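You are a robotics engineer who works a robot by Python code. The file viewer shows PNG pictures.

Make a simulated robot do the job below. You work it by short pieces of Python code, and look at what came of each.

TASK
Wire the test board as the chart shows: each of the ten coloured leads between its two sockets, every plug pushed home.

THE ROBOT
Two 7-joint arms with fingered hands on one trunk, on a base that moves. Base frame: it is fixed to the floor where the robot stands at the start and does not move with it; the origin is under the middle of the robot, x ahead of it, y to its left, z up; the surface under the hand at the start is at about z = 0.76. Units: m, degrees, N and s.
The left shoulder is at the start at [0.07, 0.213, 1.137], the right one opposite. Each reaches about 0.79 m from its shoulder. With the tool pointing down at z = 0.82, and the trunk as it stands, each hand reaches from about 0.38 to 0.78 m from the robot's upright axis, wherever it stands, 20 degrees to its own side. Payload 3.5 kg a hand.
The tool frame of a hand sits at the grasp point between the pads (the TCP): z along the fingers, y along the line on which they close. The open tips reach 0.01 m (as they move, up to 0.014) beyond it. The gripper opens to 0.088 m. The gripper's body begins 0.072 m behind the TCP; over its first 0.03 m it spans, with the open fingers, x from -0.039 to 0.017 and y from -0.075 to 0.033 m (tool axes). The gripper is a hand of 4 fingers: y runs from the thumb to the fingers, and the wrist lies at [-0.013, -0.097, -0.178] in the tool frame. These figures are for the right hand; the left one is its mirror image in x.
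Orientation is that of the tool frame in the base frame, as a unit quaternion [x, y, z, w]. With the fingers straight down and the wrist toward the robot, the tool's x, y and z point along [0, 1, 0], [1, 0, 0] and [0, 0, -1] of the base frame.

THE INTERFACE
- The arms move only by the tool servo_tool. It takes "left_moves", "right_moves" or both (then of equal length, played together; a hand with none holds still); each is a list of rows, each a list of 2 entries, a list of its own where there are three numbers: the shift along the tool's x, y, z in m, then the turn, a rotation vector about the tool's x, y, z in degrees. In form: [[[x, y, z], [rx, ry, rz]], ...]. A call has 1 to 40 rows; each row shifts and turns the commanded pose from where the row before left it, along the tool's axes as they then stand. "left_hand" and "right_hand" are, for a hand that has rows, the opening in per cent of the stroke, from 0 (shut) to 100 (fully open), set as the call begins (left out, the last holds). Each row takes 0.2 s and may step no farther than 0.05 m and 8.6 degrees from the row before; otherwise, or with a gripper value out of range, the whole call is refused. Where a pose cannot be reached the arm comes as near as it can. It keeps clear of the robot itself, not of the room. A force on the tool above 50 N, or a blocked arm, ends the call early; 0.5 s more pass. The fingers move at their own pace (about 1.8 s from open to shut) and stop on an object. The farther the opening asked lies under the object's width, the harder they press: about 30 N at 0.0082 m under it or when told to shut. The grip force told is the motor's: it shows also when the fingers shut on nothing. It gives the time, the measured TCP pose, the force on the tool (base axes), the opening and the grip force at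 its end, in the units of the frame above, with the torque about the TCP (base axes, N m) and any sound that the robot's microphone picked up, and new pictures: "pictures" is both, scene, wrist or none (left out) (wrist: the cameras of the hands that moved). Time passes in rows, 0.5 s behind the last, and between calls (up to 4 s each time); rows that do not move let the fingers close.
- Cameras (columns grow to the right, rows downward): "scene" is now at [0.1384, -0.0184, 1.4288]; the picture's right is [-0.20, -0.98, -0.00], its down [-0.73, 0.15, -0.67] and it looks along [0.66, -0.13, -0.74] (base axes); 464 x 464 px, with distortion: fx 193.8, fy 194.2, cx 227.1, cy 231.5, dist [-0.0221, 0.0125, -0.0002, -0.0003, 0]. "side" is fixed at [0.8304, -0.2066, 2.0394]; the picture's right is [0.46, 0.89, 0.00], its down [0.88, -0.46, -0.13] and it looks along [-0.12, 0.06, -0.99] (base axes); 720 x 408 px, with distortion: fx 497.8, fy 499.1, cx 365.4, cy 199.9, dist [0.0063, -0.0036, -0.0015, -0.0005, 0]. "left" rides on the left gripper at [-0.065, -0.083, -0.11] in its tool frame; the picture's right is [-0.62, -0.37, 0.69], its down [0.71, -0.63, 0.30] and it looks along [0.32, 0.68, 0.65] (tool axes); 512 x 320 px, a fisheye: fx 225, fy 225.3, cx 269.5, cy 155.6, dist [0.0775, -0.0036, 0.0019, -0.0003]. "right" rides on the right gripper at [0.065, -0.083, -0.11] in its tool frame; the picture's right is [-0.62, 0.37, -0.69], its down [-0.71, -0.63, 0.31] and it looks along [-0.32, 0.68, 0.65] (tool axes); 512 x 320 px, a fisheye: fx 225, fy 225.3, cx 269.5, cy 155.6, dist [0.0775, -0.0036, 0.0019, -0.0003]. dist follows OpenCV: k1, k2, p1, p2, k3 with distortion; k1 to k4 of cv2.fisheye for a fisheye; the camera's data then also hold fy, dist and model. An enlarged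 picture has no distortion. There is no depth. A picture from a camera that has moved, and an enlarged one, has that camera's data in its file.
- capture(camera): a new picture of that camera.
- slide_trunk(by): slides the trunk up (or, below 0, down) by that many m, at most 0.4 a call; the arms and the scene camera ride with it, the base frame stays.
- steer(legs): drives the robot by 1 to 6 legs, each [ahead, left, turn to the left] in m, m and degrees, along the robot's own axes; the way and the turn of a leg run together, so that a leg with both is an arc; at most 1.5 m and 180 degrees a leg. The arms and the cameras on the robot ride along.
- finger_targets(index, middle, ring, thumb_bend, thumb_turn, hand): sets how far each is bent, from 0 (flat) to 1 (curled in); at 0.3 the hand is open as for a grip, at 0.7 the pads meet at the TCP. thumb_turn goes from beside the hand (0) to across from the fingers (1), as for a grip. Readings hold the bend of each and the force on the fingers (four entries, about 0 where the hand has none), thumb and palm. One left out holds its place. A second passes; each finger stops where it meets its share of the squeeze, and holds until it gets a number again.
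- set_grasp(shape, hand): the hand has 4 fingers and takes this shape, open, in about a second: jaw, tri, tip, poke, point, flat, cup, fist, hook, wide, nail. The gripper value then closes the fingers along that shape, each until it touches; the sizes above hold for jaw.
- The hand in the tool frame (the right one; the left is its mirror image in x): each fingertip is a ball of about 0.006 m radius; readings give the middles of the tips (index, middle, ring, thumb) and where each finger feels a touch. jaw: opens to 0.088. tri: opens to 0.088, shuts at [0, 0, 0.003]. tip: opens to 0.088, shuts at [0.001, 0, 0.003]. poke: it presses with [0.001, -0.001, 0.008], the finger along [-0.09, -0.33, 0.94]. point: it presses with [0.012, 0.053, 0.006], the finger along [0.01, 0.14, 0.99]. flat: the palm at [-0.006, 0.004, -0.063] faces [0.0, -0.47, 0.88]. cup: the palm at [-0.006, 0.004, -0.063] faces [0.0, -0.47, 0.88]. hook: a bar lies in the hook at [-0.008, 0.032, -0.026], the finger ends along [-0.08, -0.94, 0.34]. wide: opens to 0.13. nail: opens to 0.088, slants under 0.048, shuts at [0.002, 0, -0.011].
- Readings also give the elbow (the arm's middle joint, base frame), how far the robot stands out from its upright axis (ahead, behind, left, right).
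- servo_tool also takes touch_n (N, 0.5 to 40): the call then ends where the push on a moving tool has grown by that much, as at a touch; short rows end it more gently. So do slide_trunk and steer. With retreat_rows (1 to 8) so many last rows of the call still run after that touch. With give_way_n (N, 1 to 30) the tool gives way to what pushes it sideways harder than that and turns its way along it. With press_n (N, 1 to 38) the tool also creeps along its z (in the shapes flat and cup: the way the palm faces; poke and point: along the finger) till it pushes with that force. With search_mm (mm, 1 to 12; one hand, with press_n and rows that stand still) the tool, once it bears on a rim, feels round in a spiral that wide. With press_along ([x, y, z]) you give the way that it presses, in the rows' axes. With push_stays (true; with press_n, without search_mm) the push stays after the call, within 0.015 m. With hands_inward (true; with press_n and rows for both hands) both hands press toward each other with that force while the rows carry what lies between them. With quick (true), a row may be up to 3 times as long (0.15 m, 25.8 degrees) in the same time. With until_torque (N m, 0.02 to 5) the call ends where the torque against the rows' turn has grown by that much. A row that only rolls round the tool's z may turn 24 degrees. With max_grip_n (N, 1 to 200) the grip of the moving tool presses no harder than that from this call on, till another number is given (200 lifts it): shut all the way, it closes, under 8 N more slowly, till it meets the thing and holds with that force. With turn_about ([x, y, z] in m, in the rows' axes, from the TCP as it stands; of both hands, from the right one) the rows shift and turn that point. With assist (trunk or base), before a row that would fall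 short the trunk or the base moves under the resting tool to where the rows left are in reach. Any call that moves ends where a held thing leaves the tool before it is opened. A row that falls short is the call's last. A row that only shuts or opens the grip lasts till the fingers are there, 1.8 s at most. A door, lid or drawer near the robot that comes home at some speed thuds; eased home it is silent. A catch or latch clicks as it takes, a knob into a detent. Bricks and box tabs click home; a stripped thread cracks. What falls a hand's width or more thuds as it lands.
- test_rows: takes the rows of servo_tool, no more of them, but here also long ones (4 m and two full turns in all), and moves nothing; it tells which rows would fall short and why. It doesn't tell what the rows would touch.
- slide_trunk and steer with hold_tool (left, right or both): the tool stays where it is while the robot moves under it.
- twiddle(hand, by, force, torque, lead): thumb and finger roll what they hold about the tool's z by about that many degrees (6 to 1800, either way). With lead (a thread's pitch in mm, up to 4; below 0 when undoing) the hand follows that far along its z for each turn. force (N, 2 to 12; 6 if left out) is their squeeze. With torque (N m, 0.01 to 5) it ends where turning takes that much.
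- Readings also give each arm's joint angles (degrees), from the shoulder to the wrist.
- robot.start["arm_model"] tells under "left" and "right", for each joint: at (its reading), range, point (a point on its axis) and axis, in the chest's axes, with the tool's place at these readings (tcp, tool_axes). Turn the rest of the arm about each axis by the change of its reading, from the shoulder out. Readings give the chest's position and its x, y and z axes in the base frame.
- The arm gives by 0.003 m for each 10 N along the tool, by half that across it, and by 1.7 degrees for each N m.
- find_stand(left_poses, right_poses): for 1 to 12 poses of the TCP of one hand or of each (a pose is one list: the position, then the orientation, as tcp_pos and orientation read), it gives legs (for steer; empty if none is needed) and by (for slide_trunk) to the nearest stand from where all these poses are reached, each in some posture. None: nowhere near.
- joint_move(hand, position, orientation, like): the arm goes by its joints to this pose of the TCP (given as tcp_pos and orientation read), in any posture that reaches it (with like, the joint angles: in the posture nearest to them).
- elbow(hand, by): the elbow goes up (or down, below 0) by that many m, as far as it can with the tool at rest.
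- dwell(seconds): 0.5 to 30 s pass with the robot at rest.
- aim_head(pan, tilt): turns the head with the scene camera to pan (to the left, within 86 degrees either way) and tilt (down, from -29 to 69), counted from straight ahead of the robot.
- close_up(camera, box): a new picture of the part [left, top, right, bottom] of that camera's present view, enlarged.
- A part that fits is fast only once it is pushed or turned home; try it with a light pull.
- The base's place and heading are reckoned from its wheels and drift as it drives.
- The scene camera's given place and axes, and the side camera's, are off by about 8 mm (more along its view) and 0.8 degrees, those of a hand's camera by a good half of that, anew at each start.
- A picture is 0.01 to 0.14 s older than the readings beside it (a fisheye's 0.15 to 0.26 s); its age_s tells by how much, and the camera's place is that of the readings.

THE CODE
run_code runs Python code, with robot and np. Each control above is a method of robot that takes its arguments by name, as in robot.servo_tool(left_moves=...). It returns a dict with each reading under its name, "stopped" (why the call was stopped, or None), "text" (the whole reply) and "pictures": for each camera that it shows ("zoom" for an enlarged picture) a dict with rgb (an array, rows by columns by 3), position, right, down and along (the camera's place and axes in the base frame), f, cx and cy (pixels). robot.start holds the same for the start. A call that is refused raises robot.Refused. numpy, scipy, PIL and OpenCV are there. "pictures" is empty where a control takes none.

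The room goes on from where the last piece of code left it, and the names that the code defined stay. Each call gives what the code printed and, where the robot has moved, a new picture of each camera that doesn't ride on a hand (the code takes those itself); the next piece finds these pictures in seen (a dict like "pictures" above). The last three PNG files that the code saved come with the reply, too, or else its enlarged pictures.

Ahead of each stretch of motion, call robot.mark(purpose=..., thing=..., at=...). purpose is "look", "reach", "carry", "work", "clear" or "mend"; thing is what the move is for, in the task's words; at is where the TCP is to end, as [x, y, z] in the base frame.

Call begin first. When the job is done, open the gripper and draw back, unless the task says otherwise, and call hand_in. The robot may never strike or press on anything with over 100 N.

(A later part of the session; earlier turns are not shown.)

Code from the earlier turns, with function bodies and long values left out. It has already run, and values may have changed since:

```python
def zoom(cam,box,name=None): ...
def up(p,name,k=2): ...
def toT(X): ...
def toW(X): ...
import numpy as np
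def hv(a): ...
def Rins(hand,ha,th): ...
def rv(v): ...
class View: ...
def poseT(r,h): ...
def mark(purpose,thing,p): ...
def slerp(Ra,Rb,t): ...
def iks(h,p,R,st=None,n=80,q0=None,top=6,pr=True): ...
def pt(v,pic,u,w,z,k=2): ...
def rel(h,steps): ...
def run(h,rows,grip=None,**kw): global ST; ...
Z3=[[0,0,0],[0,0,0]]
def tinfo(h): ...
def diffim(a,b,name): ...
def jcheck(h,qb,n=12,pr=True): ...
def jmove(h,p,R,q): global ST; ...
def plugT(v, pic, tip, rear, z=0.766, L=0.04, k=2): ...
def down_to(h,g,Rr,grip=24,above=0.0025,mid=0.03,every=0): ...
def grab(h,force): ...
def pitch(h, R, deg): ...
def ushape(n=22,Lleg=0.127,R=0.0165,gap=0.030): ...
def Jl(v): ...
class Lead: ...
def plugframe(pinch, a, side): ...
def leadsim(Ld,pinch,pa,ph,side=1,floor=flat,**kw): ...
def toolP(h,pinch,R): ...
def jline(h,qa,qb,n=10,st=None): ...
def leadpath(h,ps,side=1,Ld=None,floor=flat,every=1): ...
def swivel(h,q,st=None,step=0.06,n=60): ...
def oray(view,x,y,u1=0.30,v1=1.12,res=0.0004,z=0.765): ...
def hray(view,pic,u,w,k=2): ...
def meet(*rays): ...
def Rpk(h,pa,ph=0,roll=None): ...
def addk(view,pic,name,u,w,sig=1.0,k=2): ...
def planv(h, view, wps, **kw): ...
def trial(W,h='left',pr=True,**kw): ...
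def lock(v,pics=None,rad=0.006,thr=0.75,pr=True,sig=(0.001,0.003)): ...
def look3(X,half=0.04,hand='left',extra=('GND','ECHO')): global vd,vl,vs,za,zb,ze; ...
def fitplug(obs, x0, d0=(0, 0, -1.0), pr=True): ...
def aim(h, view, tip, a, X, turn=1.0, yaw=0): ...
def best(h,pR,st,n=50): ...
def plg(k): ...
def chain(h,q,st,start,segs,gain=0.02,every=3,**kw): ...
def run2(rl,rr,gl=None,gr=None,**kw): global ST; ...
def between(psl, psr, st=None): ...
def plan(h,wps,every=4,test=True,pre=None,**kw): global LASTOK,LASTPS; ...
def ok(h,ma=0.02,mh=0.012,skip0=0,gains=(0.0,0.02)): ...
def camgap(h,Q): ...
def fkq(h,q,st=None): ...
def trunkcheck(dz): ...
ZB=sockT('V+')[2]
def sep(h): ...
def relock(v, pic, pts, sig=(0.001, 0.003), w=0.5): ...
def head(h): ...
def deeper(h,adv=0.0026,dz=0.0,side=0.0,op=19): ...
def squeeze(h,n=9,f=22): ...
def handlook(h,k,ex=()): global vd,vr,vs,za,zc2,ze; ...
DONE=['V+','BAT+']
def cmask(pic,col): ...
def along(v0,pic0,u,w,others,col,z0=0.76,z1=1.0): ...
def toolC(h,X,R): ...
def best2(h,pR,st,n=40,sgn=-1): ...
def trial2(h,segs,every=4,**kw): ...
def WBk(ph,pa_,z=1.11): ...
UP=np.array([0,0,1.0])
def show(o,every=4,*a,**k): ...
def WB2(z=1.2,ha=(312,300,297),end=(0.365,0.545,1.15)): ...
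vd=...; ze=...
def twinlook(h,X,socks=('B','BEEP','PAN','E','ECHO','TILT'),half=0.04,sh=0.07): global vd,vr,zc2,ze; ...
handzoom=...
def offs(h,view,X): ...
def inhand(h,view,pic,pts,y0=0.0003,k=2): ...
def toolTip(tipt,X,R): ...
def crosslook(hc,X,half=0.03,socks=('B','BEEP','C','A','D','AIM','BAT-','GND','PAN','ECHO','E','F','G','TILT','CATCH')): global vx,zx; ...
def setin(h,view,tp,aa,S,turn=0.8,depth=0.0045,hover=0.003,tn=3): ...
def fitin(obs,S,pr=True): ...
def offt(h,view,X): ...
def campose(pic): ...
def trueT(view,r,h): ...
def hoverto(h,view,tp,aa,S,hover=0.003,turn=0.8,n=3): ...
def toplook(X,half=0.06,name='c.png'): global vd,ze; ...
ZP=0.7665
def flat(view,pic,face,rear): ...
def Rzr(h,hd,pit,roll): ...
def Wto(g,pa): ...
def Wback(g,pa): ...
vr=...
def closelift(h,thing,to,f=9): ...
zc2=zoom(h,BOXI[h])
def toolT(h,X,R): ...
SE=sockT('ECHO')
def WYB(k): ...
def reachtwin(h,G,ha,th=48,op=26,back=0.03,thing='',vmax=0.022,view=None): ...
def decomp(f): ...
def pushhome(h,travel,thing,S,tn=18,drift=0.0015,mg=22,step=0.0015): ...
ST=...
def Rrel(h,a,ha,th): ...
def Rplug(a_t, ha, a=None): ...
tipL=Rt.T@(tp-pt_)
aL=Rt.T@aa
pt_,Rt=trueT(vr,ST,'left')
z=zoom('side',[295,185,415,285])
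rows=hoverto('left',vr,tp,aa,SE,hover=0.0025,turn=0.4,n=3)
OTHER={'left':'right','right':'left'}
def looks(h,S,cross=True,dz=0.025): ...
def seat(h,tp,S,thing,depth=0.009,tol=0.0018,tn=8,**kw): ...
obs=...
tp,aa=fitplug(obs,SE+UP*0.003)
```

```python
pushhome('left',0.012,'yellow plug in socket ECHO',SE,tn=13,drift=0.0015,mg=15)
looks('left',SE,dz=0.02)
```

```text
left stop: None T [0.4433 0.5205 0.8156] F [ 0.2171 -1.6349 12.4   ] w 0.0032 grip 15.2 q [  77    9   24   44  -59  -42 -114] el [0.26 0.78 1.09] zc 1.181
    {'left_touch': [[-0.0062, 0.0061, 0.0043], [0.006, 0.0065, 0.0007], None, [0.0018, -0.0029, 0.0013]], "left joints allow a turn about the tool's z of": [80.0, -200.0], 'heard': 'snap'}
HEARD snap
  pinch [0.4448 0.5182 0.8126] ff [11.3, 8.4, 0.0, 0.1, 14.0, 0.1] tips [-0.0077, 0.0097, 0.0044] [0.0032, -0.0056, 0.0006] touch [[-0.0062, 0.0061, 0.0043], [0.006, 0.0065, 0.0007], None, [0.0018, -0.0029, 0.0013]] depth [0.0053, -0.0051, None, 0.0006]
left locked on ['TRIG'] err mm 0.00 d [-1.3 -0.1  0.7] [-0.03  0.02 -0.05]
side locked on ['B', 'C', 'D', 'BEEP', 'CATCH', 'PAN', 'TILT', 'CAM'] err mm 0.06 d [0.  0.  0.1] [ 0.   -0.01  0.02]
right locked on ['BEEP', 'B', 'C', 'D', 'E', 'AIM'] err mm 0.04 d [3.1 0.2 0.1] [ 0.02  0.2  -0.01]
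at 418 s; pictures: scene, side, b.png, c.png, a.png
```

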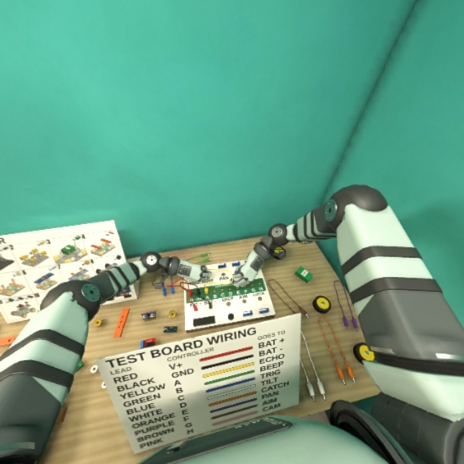

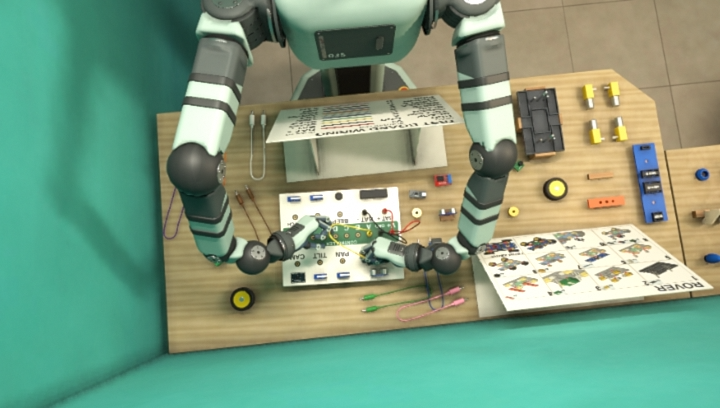

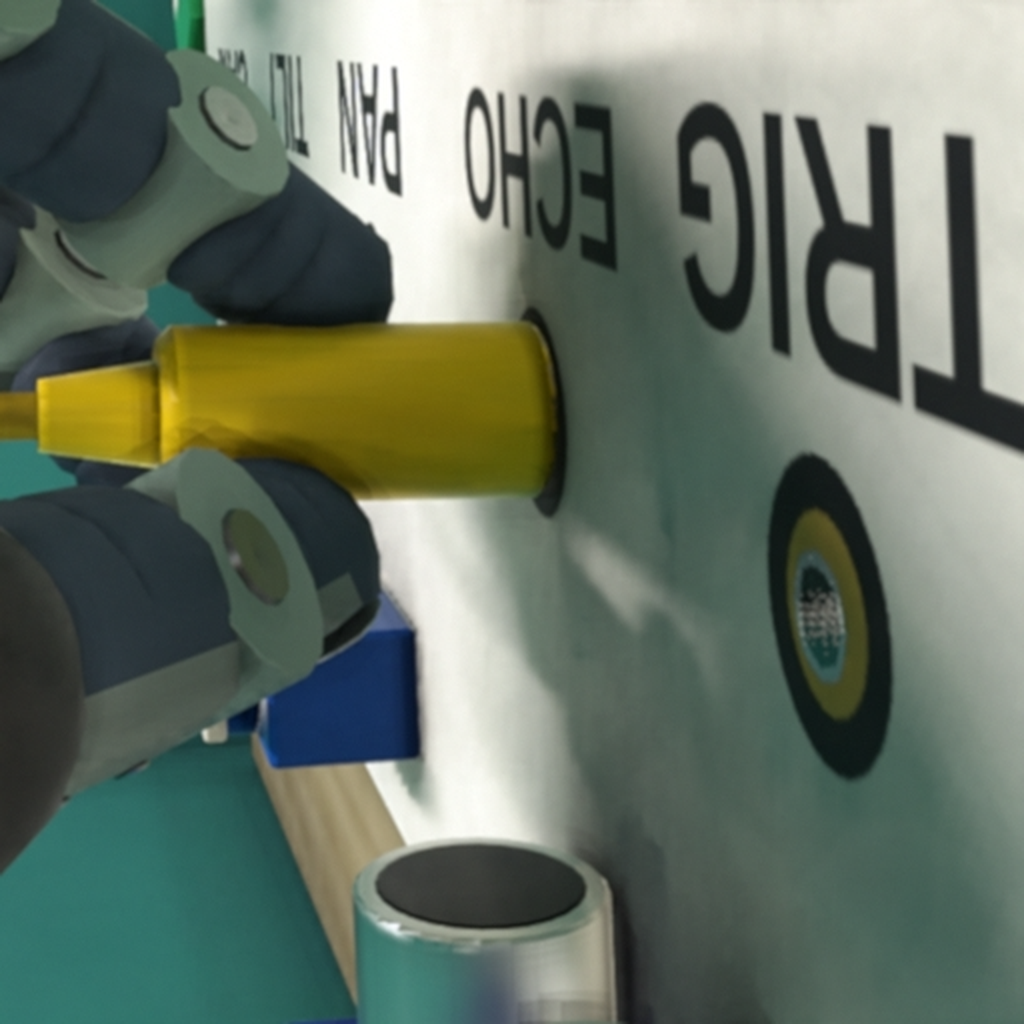

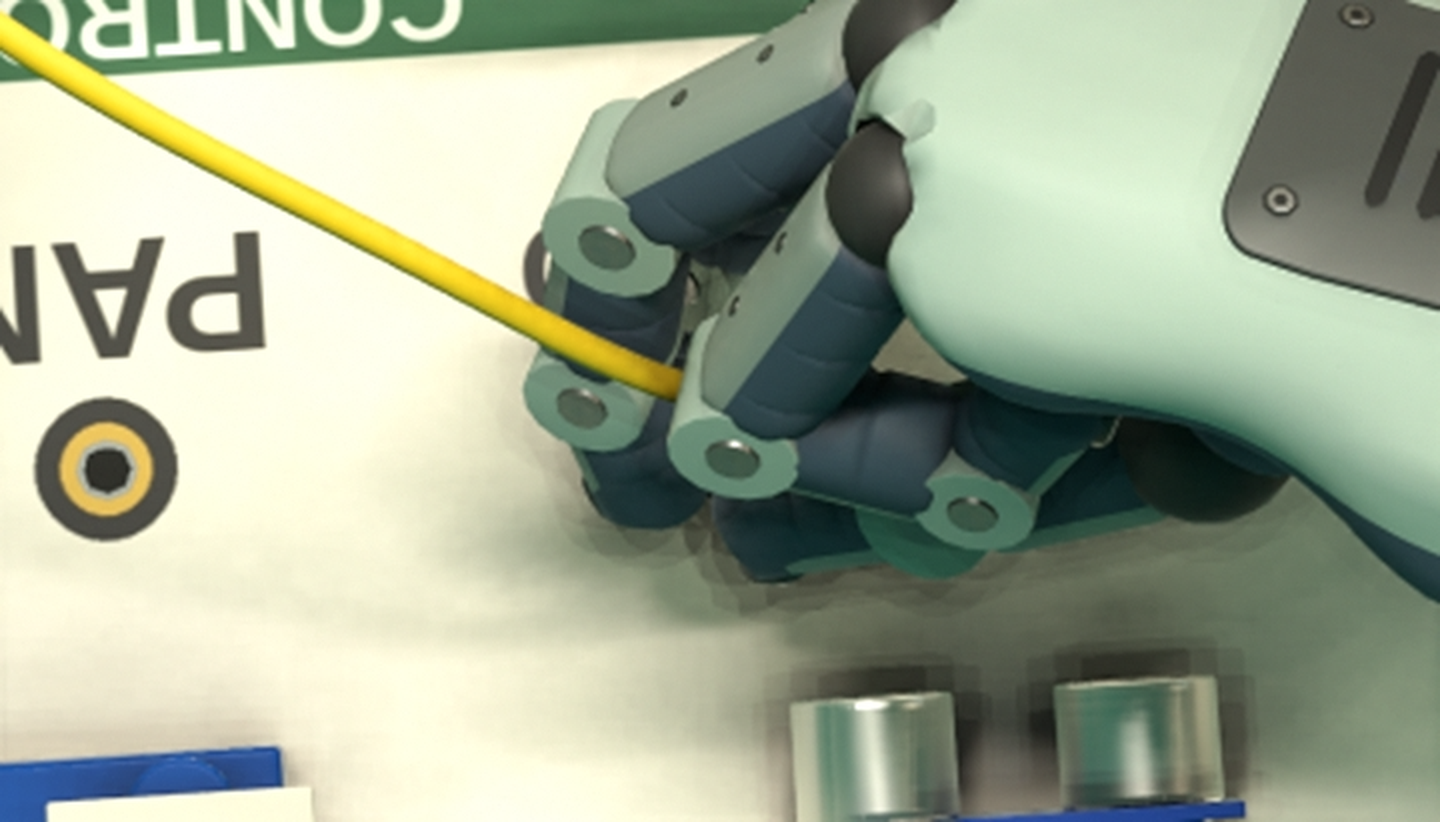

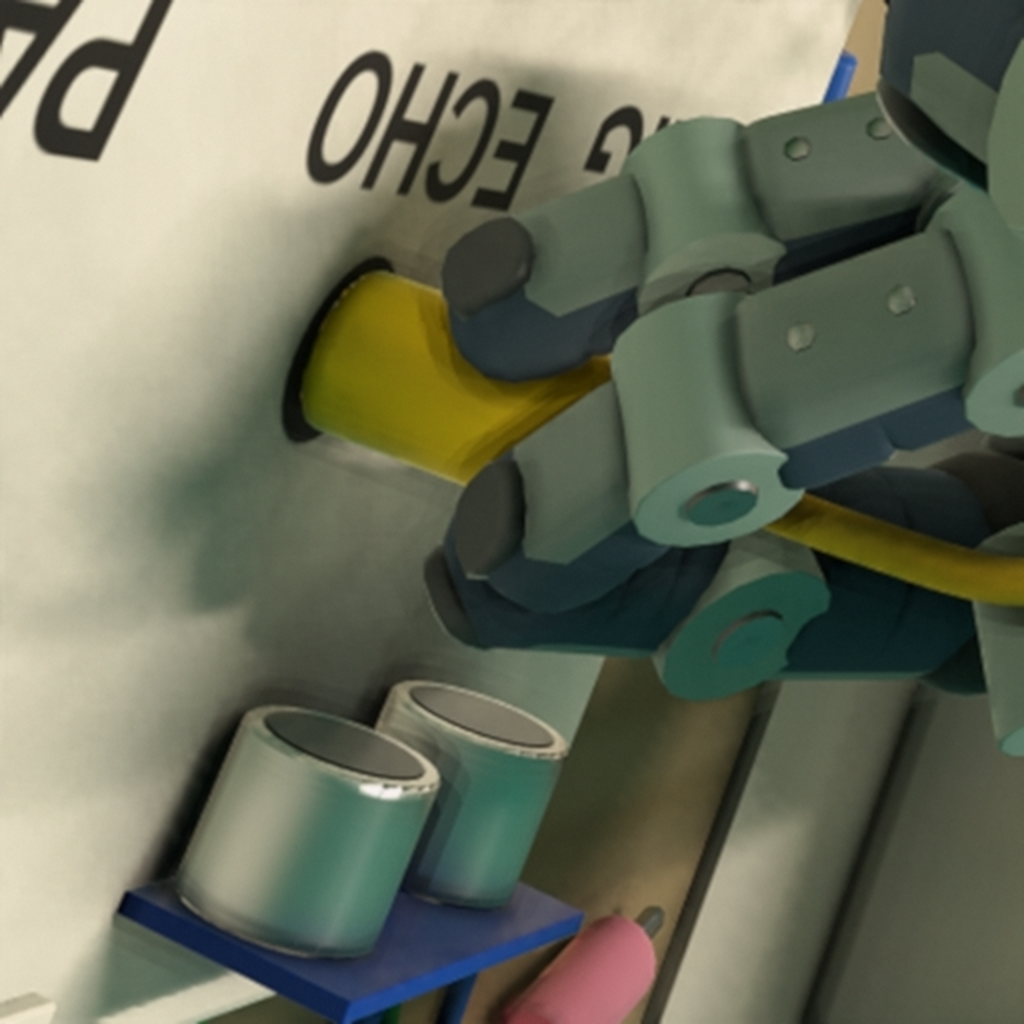

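```python
DONE.append('ECHO')
toplook(np.array([0.545,0.56,0.77]),0.09)
print(decomp(iks)[:1500])
def Rtop(yh,lean=0,lh=0):
    y=hv(yh); z=-UP; R=np.stack([np.cross(y,z),y,z],1)
    return rv(np.radians(lean)*np.cross(z,hv(lh)))@R
for nm,X in [('g2',(0.56,0.514,0.77)),('g1',(0.53,0.511,0.77))]:
    print(nm); iks('right',np.array(X),Rtop(7),top=2)
print('high')
for X,R in [((0.51,0.45,1.11),Rtop(7)),((0.51,0.45,1.11),Rtop(30,20,30)),((0.51,0.45,1.11),Rtop(60,25,40))]:
    iks('right',np.array(X),R,top=2)
```

```text
side locked on ['B', 'C', 'D', 'BEEP', 'CATCH', 'PAN', 'TILT', 'CAM'] err mm 0.06 d [0.  0.  0.1] [ 0.   -0.01  0.02]
IF_TRUE st ->52; st; st=standT(ST); s=solve(h,st,p,R,n); IF_NOT_NONE s ->126; IF_FALSE pr ->122; print('no IK'); return []; q=np.degrees(s['q']); sc_=((np.minimum(s['jm'],25)+(400*np.minimum(s['cl'],0.06)))+(400*np.minimum(s['cs'],0.02))); IF_NONE q0 ->462; sc_=(sc_-(0.08*np.linalg.norm((q-np.array(q0)),1 kw('axis',)))); out=[]; i=each(np.argsort(-sc_)); <MAKE_FUNCTION >; <SET_FUNCTION_ATTRIBUTE closure>; IF_TRUE <code>(out()) ->574; <JUMP_BACKWARD to L5>; out.append(q[i]); IF_FALSE pr ->852; print('  ik',np.round(q[i]).astype(int),('jm %.0f cl %.3f %s self %.2f'%[s['jm'][i],s['cl'][i],s['w'][i],s['cs'][i]]),np.round(s['el'][i],2)); IF_TRUE (len(out)bool(>=)top) ->886; <JUMP_BACKWARD to L5>; [i,q]; return out; all; return out
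g2
  ik [ 83  -8  40  43  29   4 -28] jm 15 cl 0.051 chart self 0.04 [0.27 0.38 1.13]
  ik [ 77  -2  65  40  36  15 -51] jm 21 cl 0.032 chart self 0.04 [0.27 0.35 1.1 ]
g1
  ik [ 86  -1  47  58  32  15 -30] jm 22 cl 0.063 chart self 0.05 [0.28 0.34 1.14]
  ik [ 75   6  73  56  38  27 -53] jm 29 cl 0.031 chart self 0.06 [0.27 0.31 1.1 ]
high
  ik [141   8  38  88  36 -17 -14] jm 29 cl 0.174 chart self 0.04 [0.19 0.3  1.4 ]
  ik [129  17  61  84  58  -7 -28] jm 26 cl 0.169 chart self 0.07 [0.22 0.26 1.35]
  ik [117  40  75 102  40  11 -56] jm 42 cl 0.120 wallR self 0.13 [0.2  0.15 1.29]
  ik [135  32  46 104  21   6 -45] jm 35 cl 0.151 wallR self 0.10 [0.18 0.18 1.35]
  ik [134  32  33  95  -8 -15 -69] jm 36 cl 0.145 wallR self 0.11 [0.19 0.18 1.34]
  ik [ 94  44 103  92  45  -7 -99] jm 39 cl 0.102 wallR self 0.14 [0.21 0.13 1.21]
at 418 s; pictures: c.png
```

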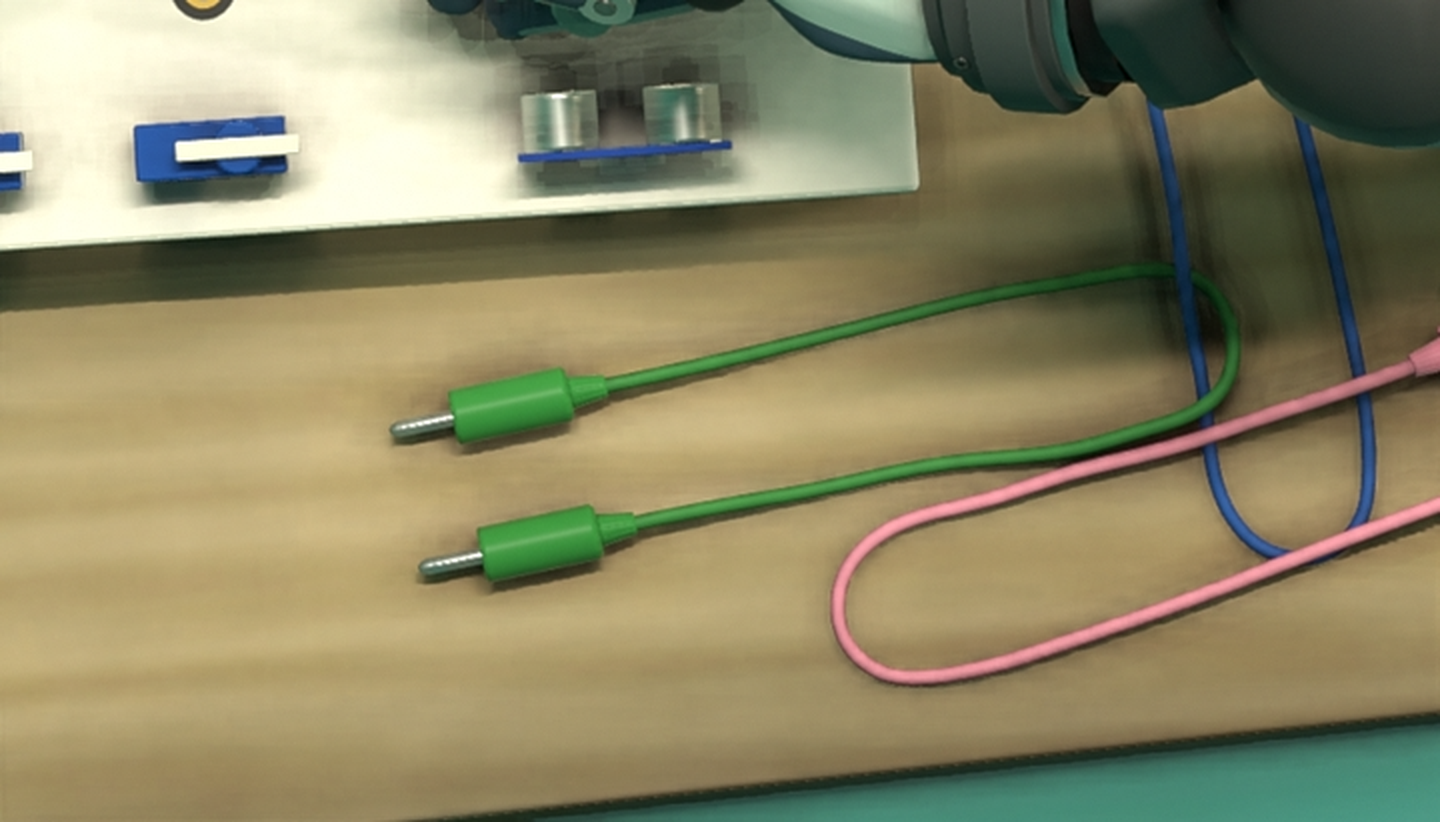

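```python
g1=flat(vd,ze,(453,417),(570,393)); g2=flat(vd,ze,(481,554),(598,531))
Xc=pt(vd,ze,1200,350,0.765); print(Xc)
toplook(Xc,0.03,'c.png')
v=View('scene'); z=v.zoomat(toW(Xc),0.04); up(z,'a.png',2)
v=View('right'); 
try:
    z=v.zoomat(toW(Xc),0.04); up(z,'b.png',2)
except Exception as e: print(e)
```

```text
len 25.9 tip [0.5407 0.488  0.7665] pa -84.2
len 25.8 tip [0.5702 0.4912 0.7665] pa -84.7
[0.5412 0.6642 0.765 ]
side locked on ['B', 'C', 'D', 'BEEP', 'CATCH', 'PAN', 'TILT', 'CAM'] err mm 0.06 d [0.  0.  0.1] [ 0.   -0.01  0.02]
at 418 s; pictures: c.png, a.png, b.png
```

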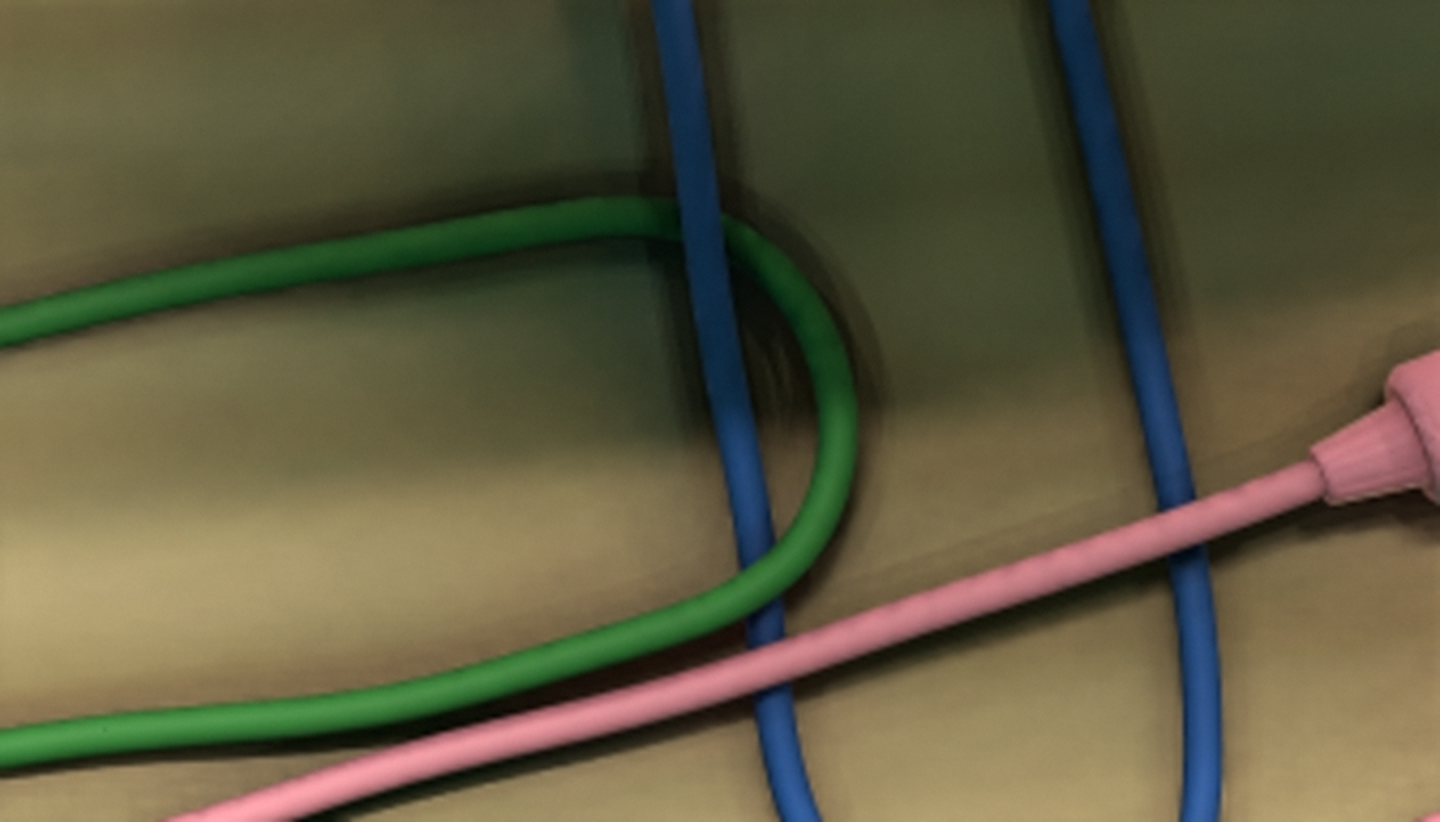

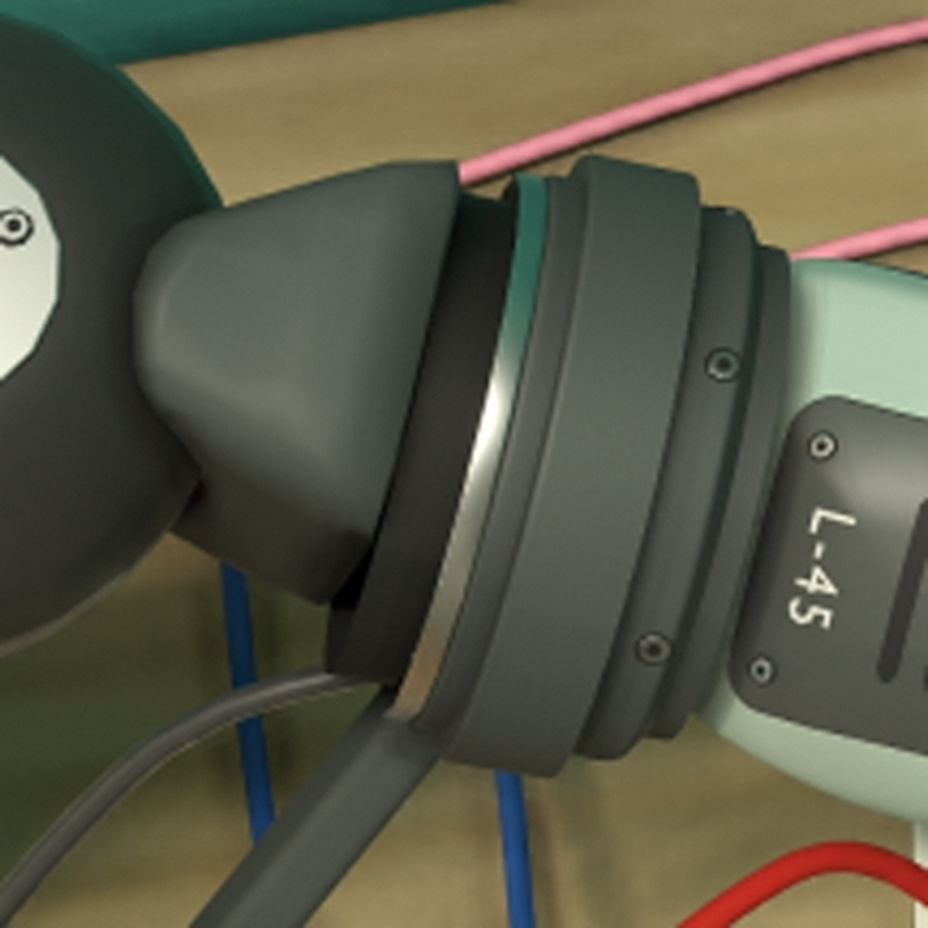

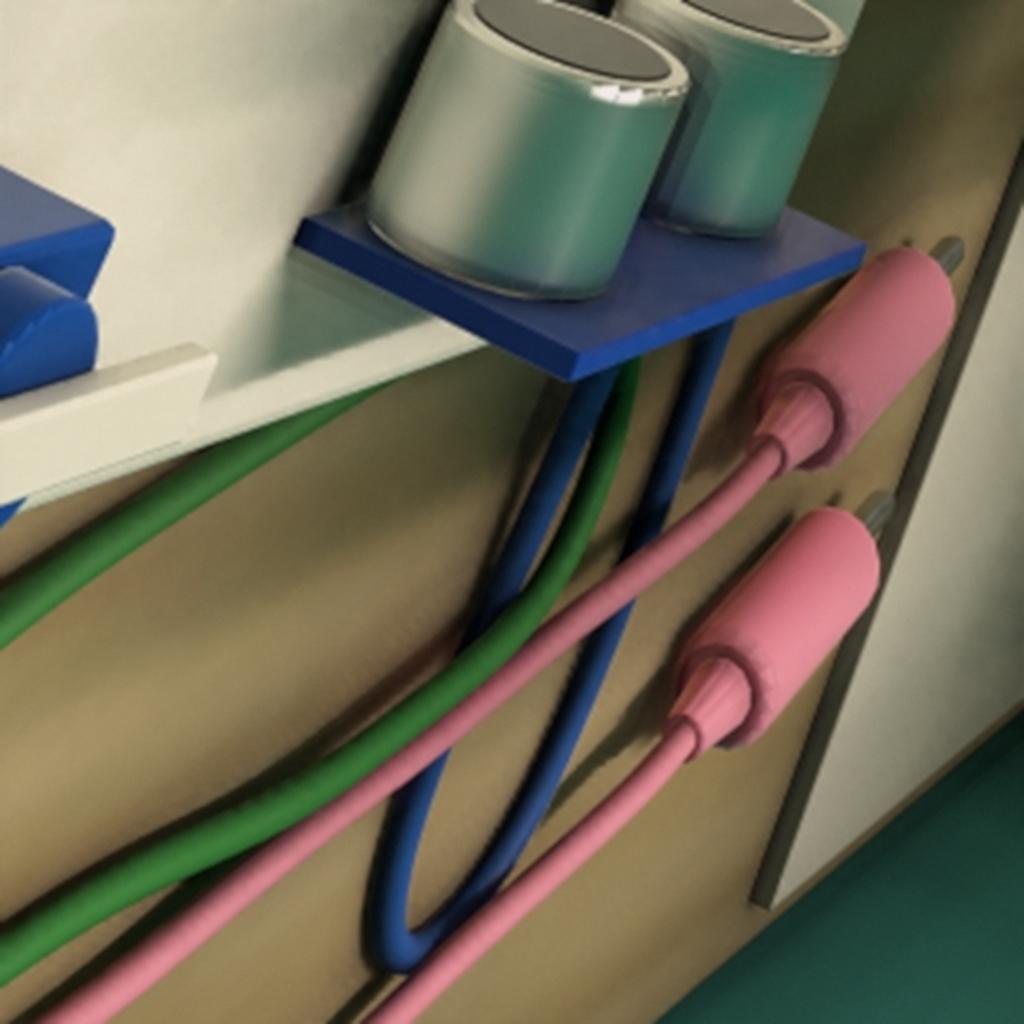

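```python
tip2,a2,pa2=g2
Gp=tip2-a2*0.026; Gp[2]=ZP
Rg=Rtop(pa2+90)
p0,R0=poseT(ST,'right')
def toolT2(X,R,h='right'): return toolT(h,np.array(X,float),R)
Wr=[(p0+np.array([0.002,-0.025,0.04]),slerp(R0,Rg,0.08)),toolT2((0.46,0.405,0.955),slerp(R0,Rg,0.5)),toolT2((0.545,0.485,0.885),slerp(R0,Rg,0.92)),toolT2(Gp+UP*0.055,Rg),toolT2(Gp+UP*0.022,Rg)]
rr=plan('right',Wr,every=3,vmax=0.025); psr=list(LASTPS); okr=ok('right')
p0,R0=poseT(ST,'left'); b=-hv(298)
Wl=[(p0+b*0.008+UP*0.012,R0),(p0+b*0.025+UP*0.045+np.array([0.008,0,0]),R0),(np.array([0.43,0.61,0.95]),Rins('left',300,44)),(np.array([0.37,0.69,1.01]),Rins('left',305,44))]
rl=plan('left',Wl,every=3,vmax=0.02); psl=list(LASTPS); okl=ok('left',mh=0,skip0=2)
print(okr,okl,len(rl),len(rr)); between(psl,psr)
```

```text
gain 0.0 arm 0.070 chart @28 hand 0.034 wallB @26 maxerr 0.000 end q [ 89 -14  24  45  24  -3 -11]
   0 [0.384 0.422 0.876] q [ 106   15    0   81  -58  -43 -144] e 0.000 arm 0.127 chart hand 0.075 partsF self 0.09
   3 [0.388 0.4   0.916] q [ 115   24    2   91  -50  -41 -140] e 0.000 arm 0.148 chart hand 0.106 plugs self 0.10
   6 [0.406 0.401 0.939] q [ 120   30    7   98  -42  -32 -128] e 0.000 arm 0.145 wallR hand 0.113 plugs self 0.11
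   9 [0.432 0.402 0.952] q [ 123   33   12  102  -32  -20 -115] e 0.000 arm 0.132 wallR hand 0.129 plugs self 0.12
   12 [0.46  0.405 0.958] q [124  33  18 104 -22  -7 -98] e 0.000 arm 0.133 wallR hand 0.127 plugs self 0.12
   15 [0.487 0.42  0.948] q [121  29  26 103  -9   5 -79] e 0.000 arm 0.154 wallR hand 0.119 plugs self 0.11
   18 [0.511 0.445 0.929] q [116  22  34  97   7  13 -57] e 0.000 arm 0.150 chart hand 0.096 wallB self 0.09
   21 [0.535 0.474 0.901] q [108  12  43  84  24  13 -38] e 0.000 arm 0.132 chart hand 0.069 wallB self 0.07
   24 [0.56  0.506 0.86 ] q [ 97   1  48  62  35   8 -30] e 0.000 arm 0.099 chart hand 0.043 wallB self 0.05
   27 [0.568 0.518 0.798] q [ 85  -7  49  43  35   6 -33] e 0.000 arm 0.059 chart hand 0.034 wallB self 0.04
   28 [0.568 0.518 0.792] q [ 83  -7  50  41  35   6 -35] e 0.000 arm 0.054 chart hand 0.034 wallB self 0.04
gain 0.02 arm 0.054 chart @28 hand 0.034 wallB @26 maxerr 0.000 end q [ 83  -7  50  41  35   6 -35]
29 rows: every row is in reach
gain 0.0 arm 0.030 chart @0 hand -0.006 partsF @0 maxerr 0.000 end q [ 130   16  -17   96  -74  -43 -135]
   0 [0.442 0.523 0.819] q [  78   10   25   47  -57  -43 -116] e 0.000 arm 0.033 chart hand -0.006 partsF self 0.07
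   3 [0.44  0.545 0.866] q [  90   16   25   62  -52  -43 -121] e 0.000 arm 0.055 rover hand 0.038 partsF self 0.09
   6 [0.437 0.572 0.906] q [ 100   19   22   70  -48  -48 -130] e 0.000 arm 0.063 rover hand 0.062 rover self 0.10
   9 [0.432 0.602 0.942] q [ 110   20   16   76  -47  -52 -139] e 0.000 arm 0.081 rover hand 0.063 rover self 0.10
   12 [0.414 0.641 0.977] q [ 120   24   10   86  -47  -52 -142] e 0.000 arm 0.117 rover hand 0.088 rover self 0.10
   15 [0.382 0.678 1.003] q [ 131   28    1   97  -47  -52 -146] e 0.000 arm 0.163 rover hand 0.118 rover self 0.11
   17 [0.37 0.69 1.01] q [ 134   29   -2  101  -47  -52 -146] e 0.000 arm 0.169 chart hand 0.130 chart self 0.11
gain 0.02 arm 0.033 chart @0 hand -0.006 partsF @0 maxerr 0.000 end q [ 134   29   -2  101  -47  -52 -146]
18 rows: every row is in reach
True True 18 29
arms apart 0.076 @0
at 418 s; pictures: scene, side
```

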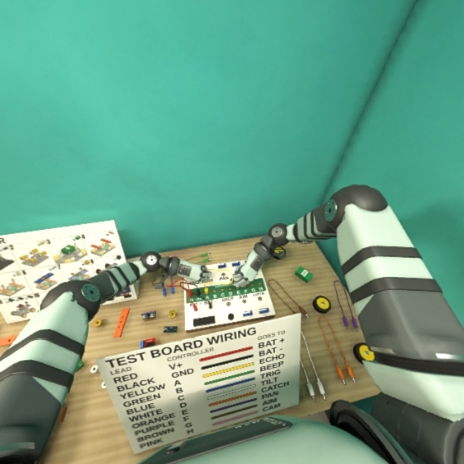

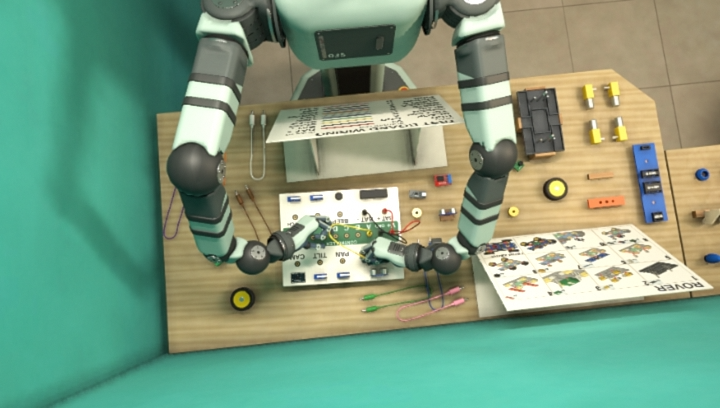

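```python
mark('clear','yellow plug in socket ECHO',psl[-1][0])
run('left',[Z3]*2+rl[:6],grip=24)
z=zoom('scene',[175,230,275,330]); up(z,'a.png',2)
z=zoom('side',[295,185,415,285]); up(z,'b.png',2)
```

```text
left stop: None T [0.439  0.564  0.8879] F [ 0.2983  0.3332 -0.1   ] w 0.0236 grip 0.0 q [  96   12   12   62  -65  -40 -116] el [0.27 0.8  1.18] zc 1.1821
    {"left joints allow a turn about the tool's z of": [70.0, -150.0]}
at 422 s; pictures: scene, side, a.png, b.png
```

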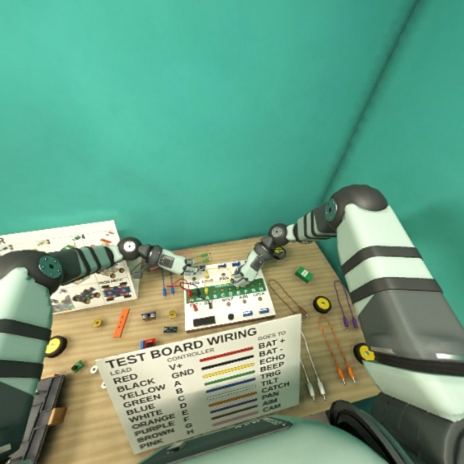

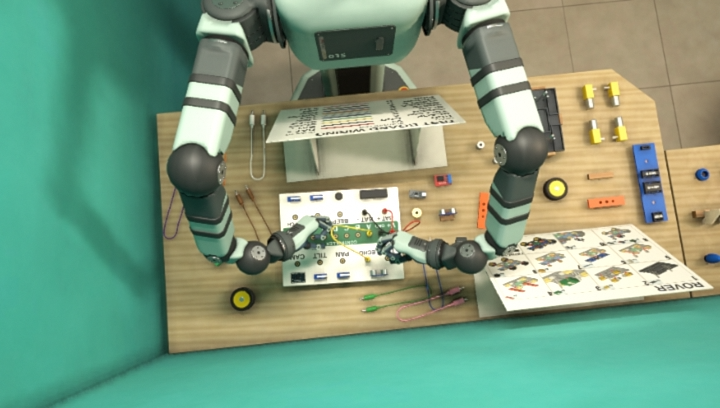

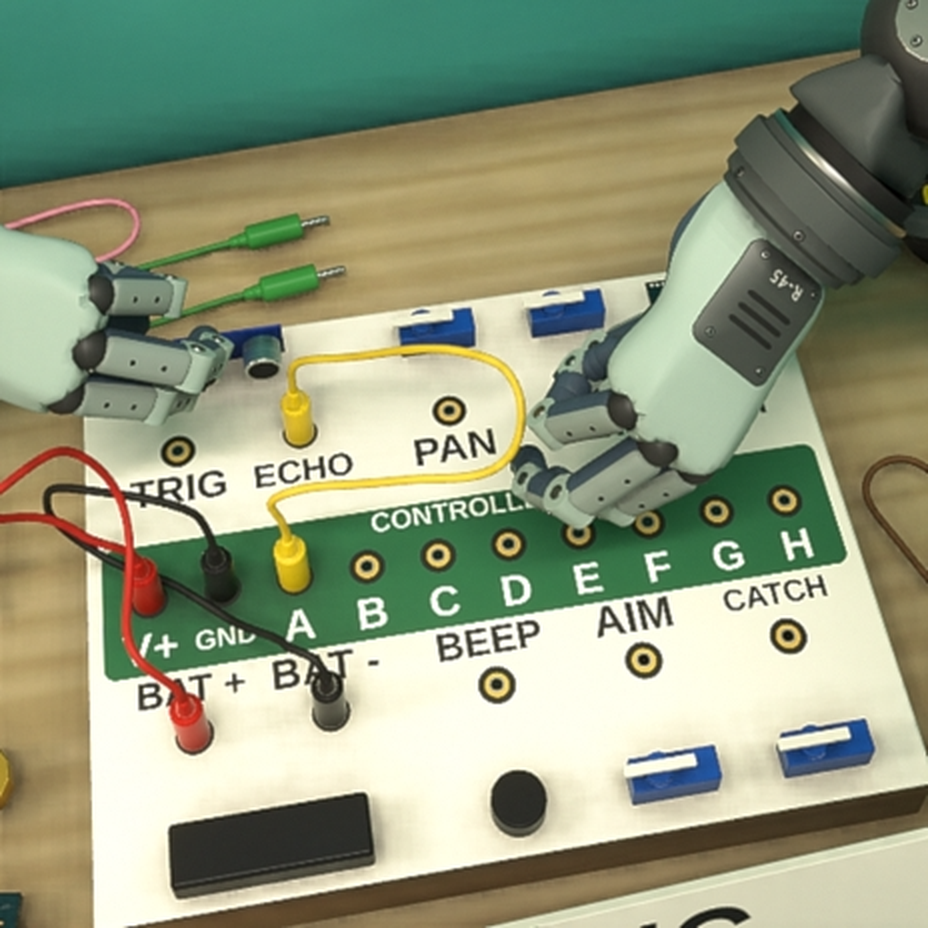

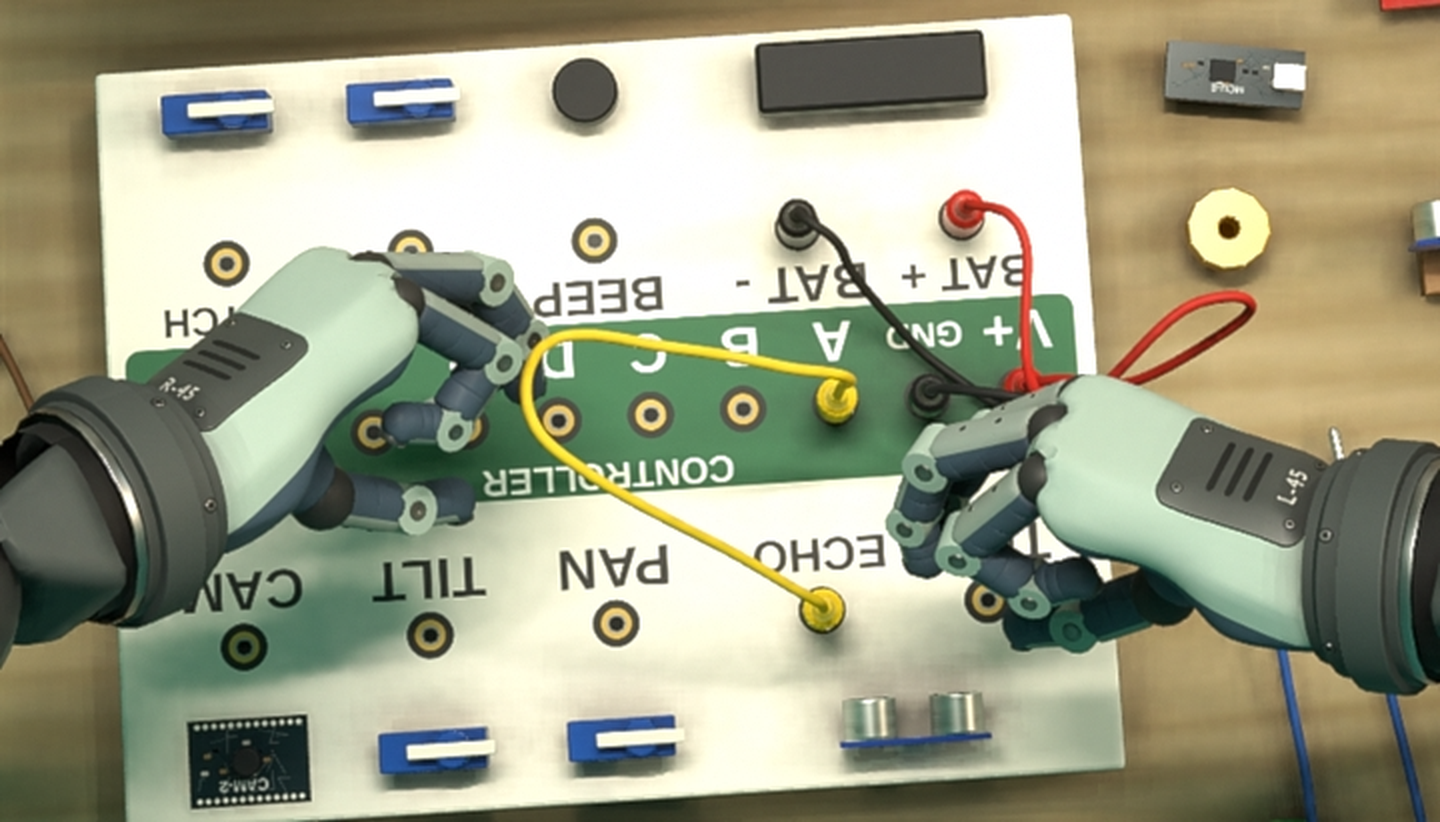

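```python
vs=View('scene'); zs=vs.zoomat(toW(np.array([0.39,0.47,0.85])),0.10); lock(vs); up(zs,'a.png',2)
toplook(np.array([0.39,0.47,0.85]),0.08,'c.png')
```

```text
scene locked on ['B', 'C', 'D', 'BEEP', 'AIM', 'PAN'] err mm 0.04 d [-0.2  0.   0.1] [-0.01  0.02 -0.02]
side locked on ['B', 'C', 'BEEP', 'AIM', 'CATCH', 'TRIG', 'TILT', 'F', 'PAN', 'CAM'] err mm 0.17 d [-0.  0. -0.] [ 0.01 -0.    0.03]
at 422 s; pictures: a.png, c.png
```

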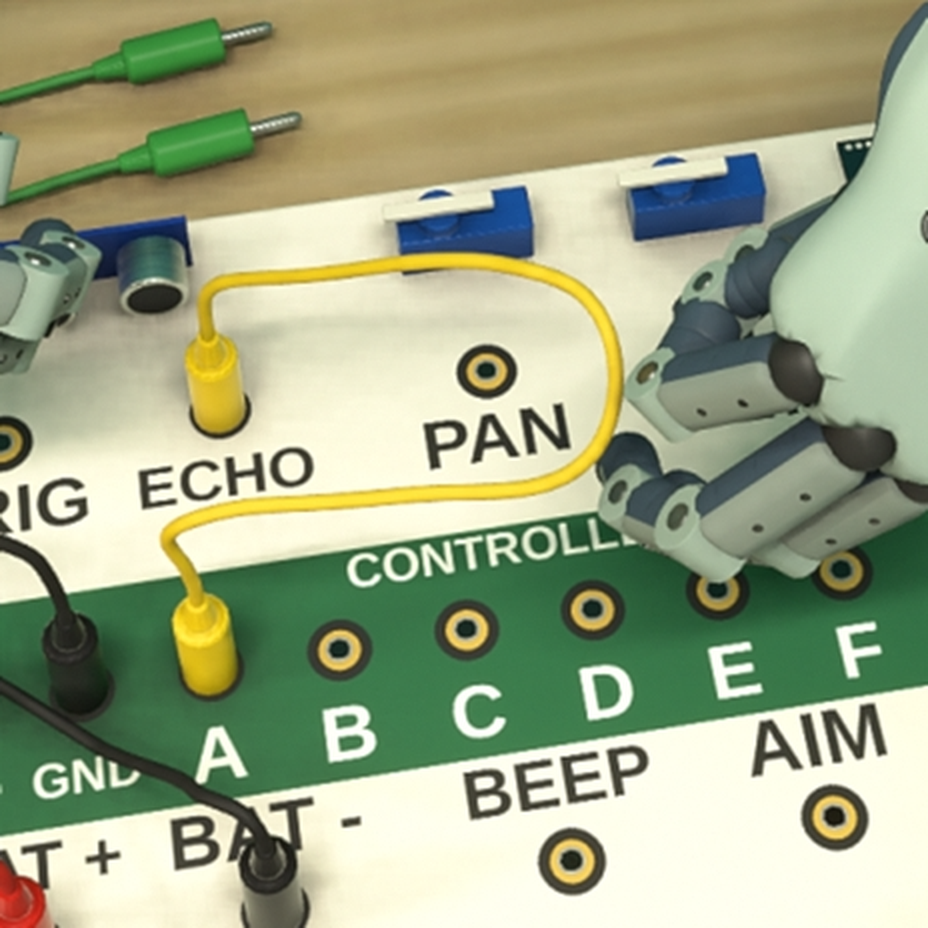

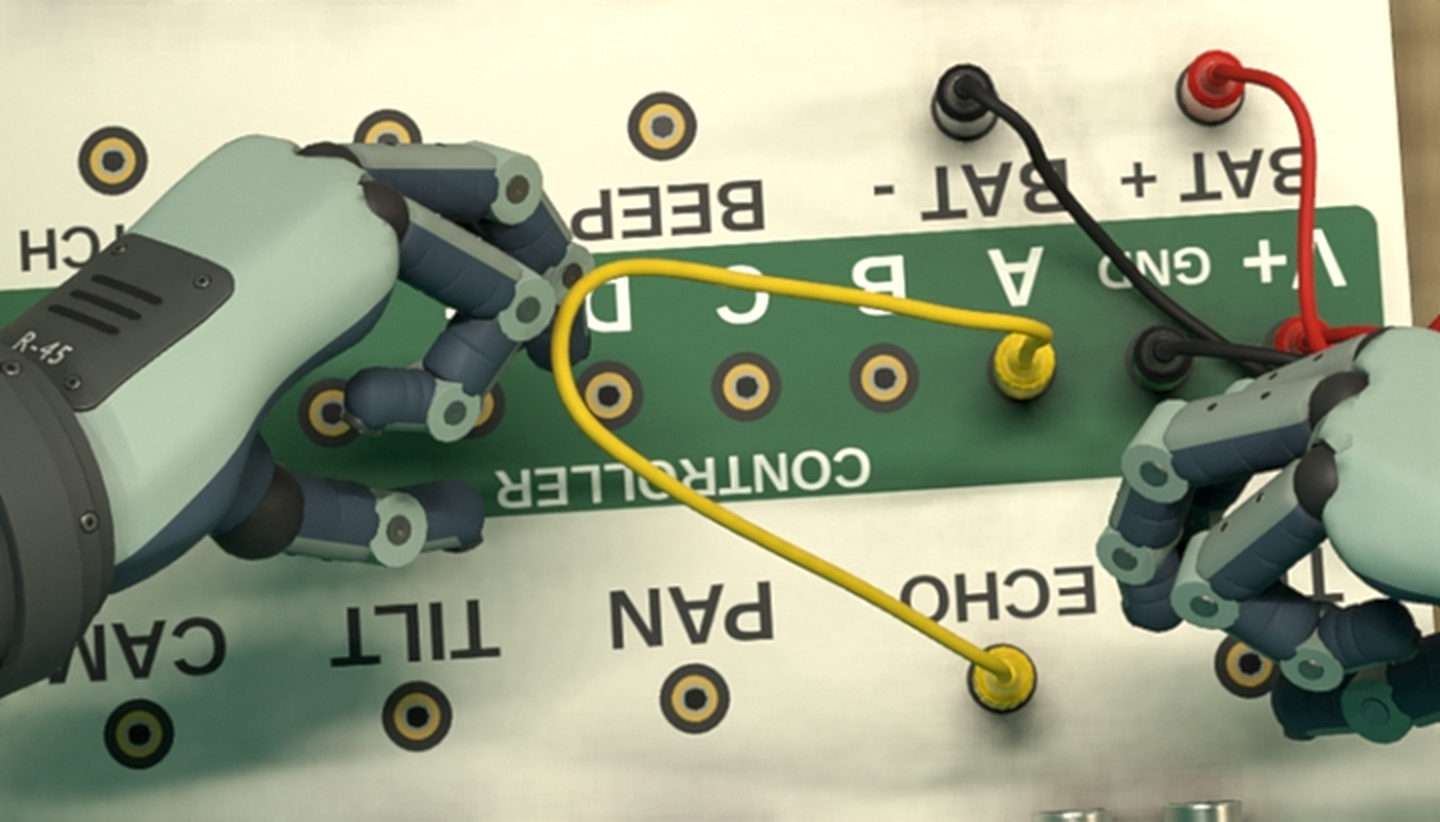

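```python
print(decomp(along)[:1500])
for (a_,b_) in [((560,365),(616,385)),((650,265),(540,487)),((640,466),(540,272))]:
    r=meet(hray(vd,ze,*a_),hray(vs,zs,*b_)); print(toT(r[0]),r[1])
```

```text
o=hray(v0,pic0,u,w)#0; d=hray(v0,pic0,u,w)#1; zs=np.arange(z0,z1,0.0003); P=(o+(((zs-o[2])/d[2])[[[None,None],None]]*d)); S=np.ones(len(zs)); v=each(others)#0; pic=each(others)#1; m=cv2.distanceTransform(cmask(pic,col).astype(np.uint8),cv2.DIST_L2,3); c=proj(v.fix(pic),P); H=m.shape#0; W=m.shape#1; ins=((((c[[[None,None],0]]>0)&(c[[[None,None],0]]<(W-1)))&(c[[[None,None],1]]>0))&(c[[[None,None],1]]<(H-1))); S=(S*=np.where(ins,m[[np.clip(c[[[None,None],1]].round().astype(int),0,(H-1)),np.clip(c[[[None,None],0]].round().astype(int),0,(W-1))]],0)); <JUMP_BACKWARD to L1>; others; out=[]; i=0; IF_FALSE (ibool(<)len(S)) ->1284; IF_FALSE (S[i]bool(>)0) ->1240; j=i; IF_FALSE (jbool(<)len(S)) ->1046; IF_FALSE (S[j]bool(>)0) ->1046; j=(j+=1); IF_FALSE (jbool(<)len(S)) ->1046; IF_FALSE (S[j]bool(>)0) ->1046; <JUMP_BACKWARD to L4>; out.append(np.round(toT(((P[i:j]*S[[[i,j],None]]).sum(0)/S[i:j].sum())),4)); i=j; <JUMP_FORWARD to L7>; i=(i+=1); IF_FALSE (ibool(<)len(S)) ->1284; <JUMP_BACKWARD to L3>; return out
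[-0.2057  0.9455  0.8958] 0.0001
[-0.2285  0.9564  0.8932] 0.0001
[-0.1911  0.9646  0.9085] 0.0015
at 422 s; pictures: none, as the robot has not moved
```

```python
for (a_,b_) in [((560,365),(616,385)),((650,265),(540,487)),((640,466),(540,272))]:
    r=meet(hray(vd,ze,*a_),hray(vs,zs,*b_)); print(r)
print(poseT(ST,'right')[0])
```

```text
(array([0.3788, 0.4416, 0.8958]), np.float64(0.0001))
(array([0.3616, 0.4601, 0.8932]), np.float64(0.0001))
(array([0.3994, 0.454 , 0.9085]), np.float64(0.0015))
[0.385  0.4252 0.8705]
at 422 s; pictures: none, as the robot has not moved
```

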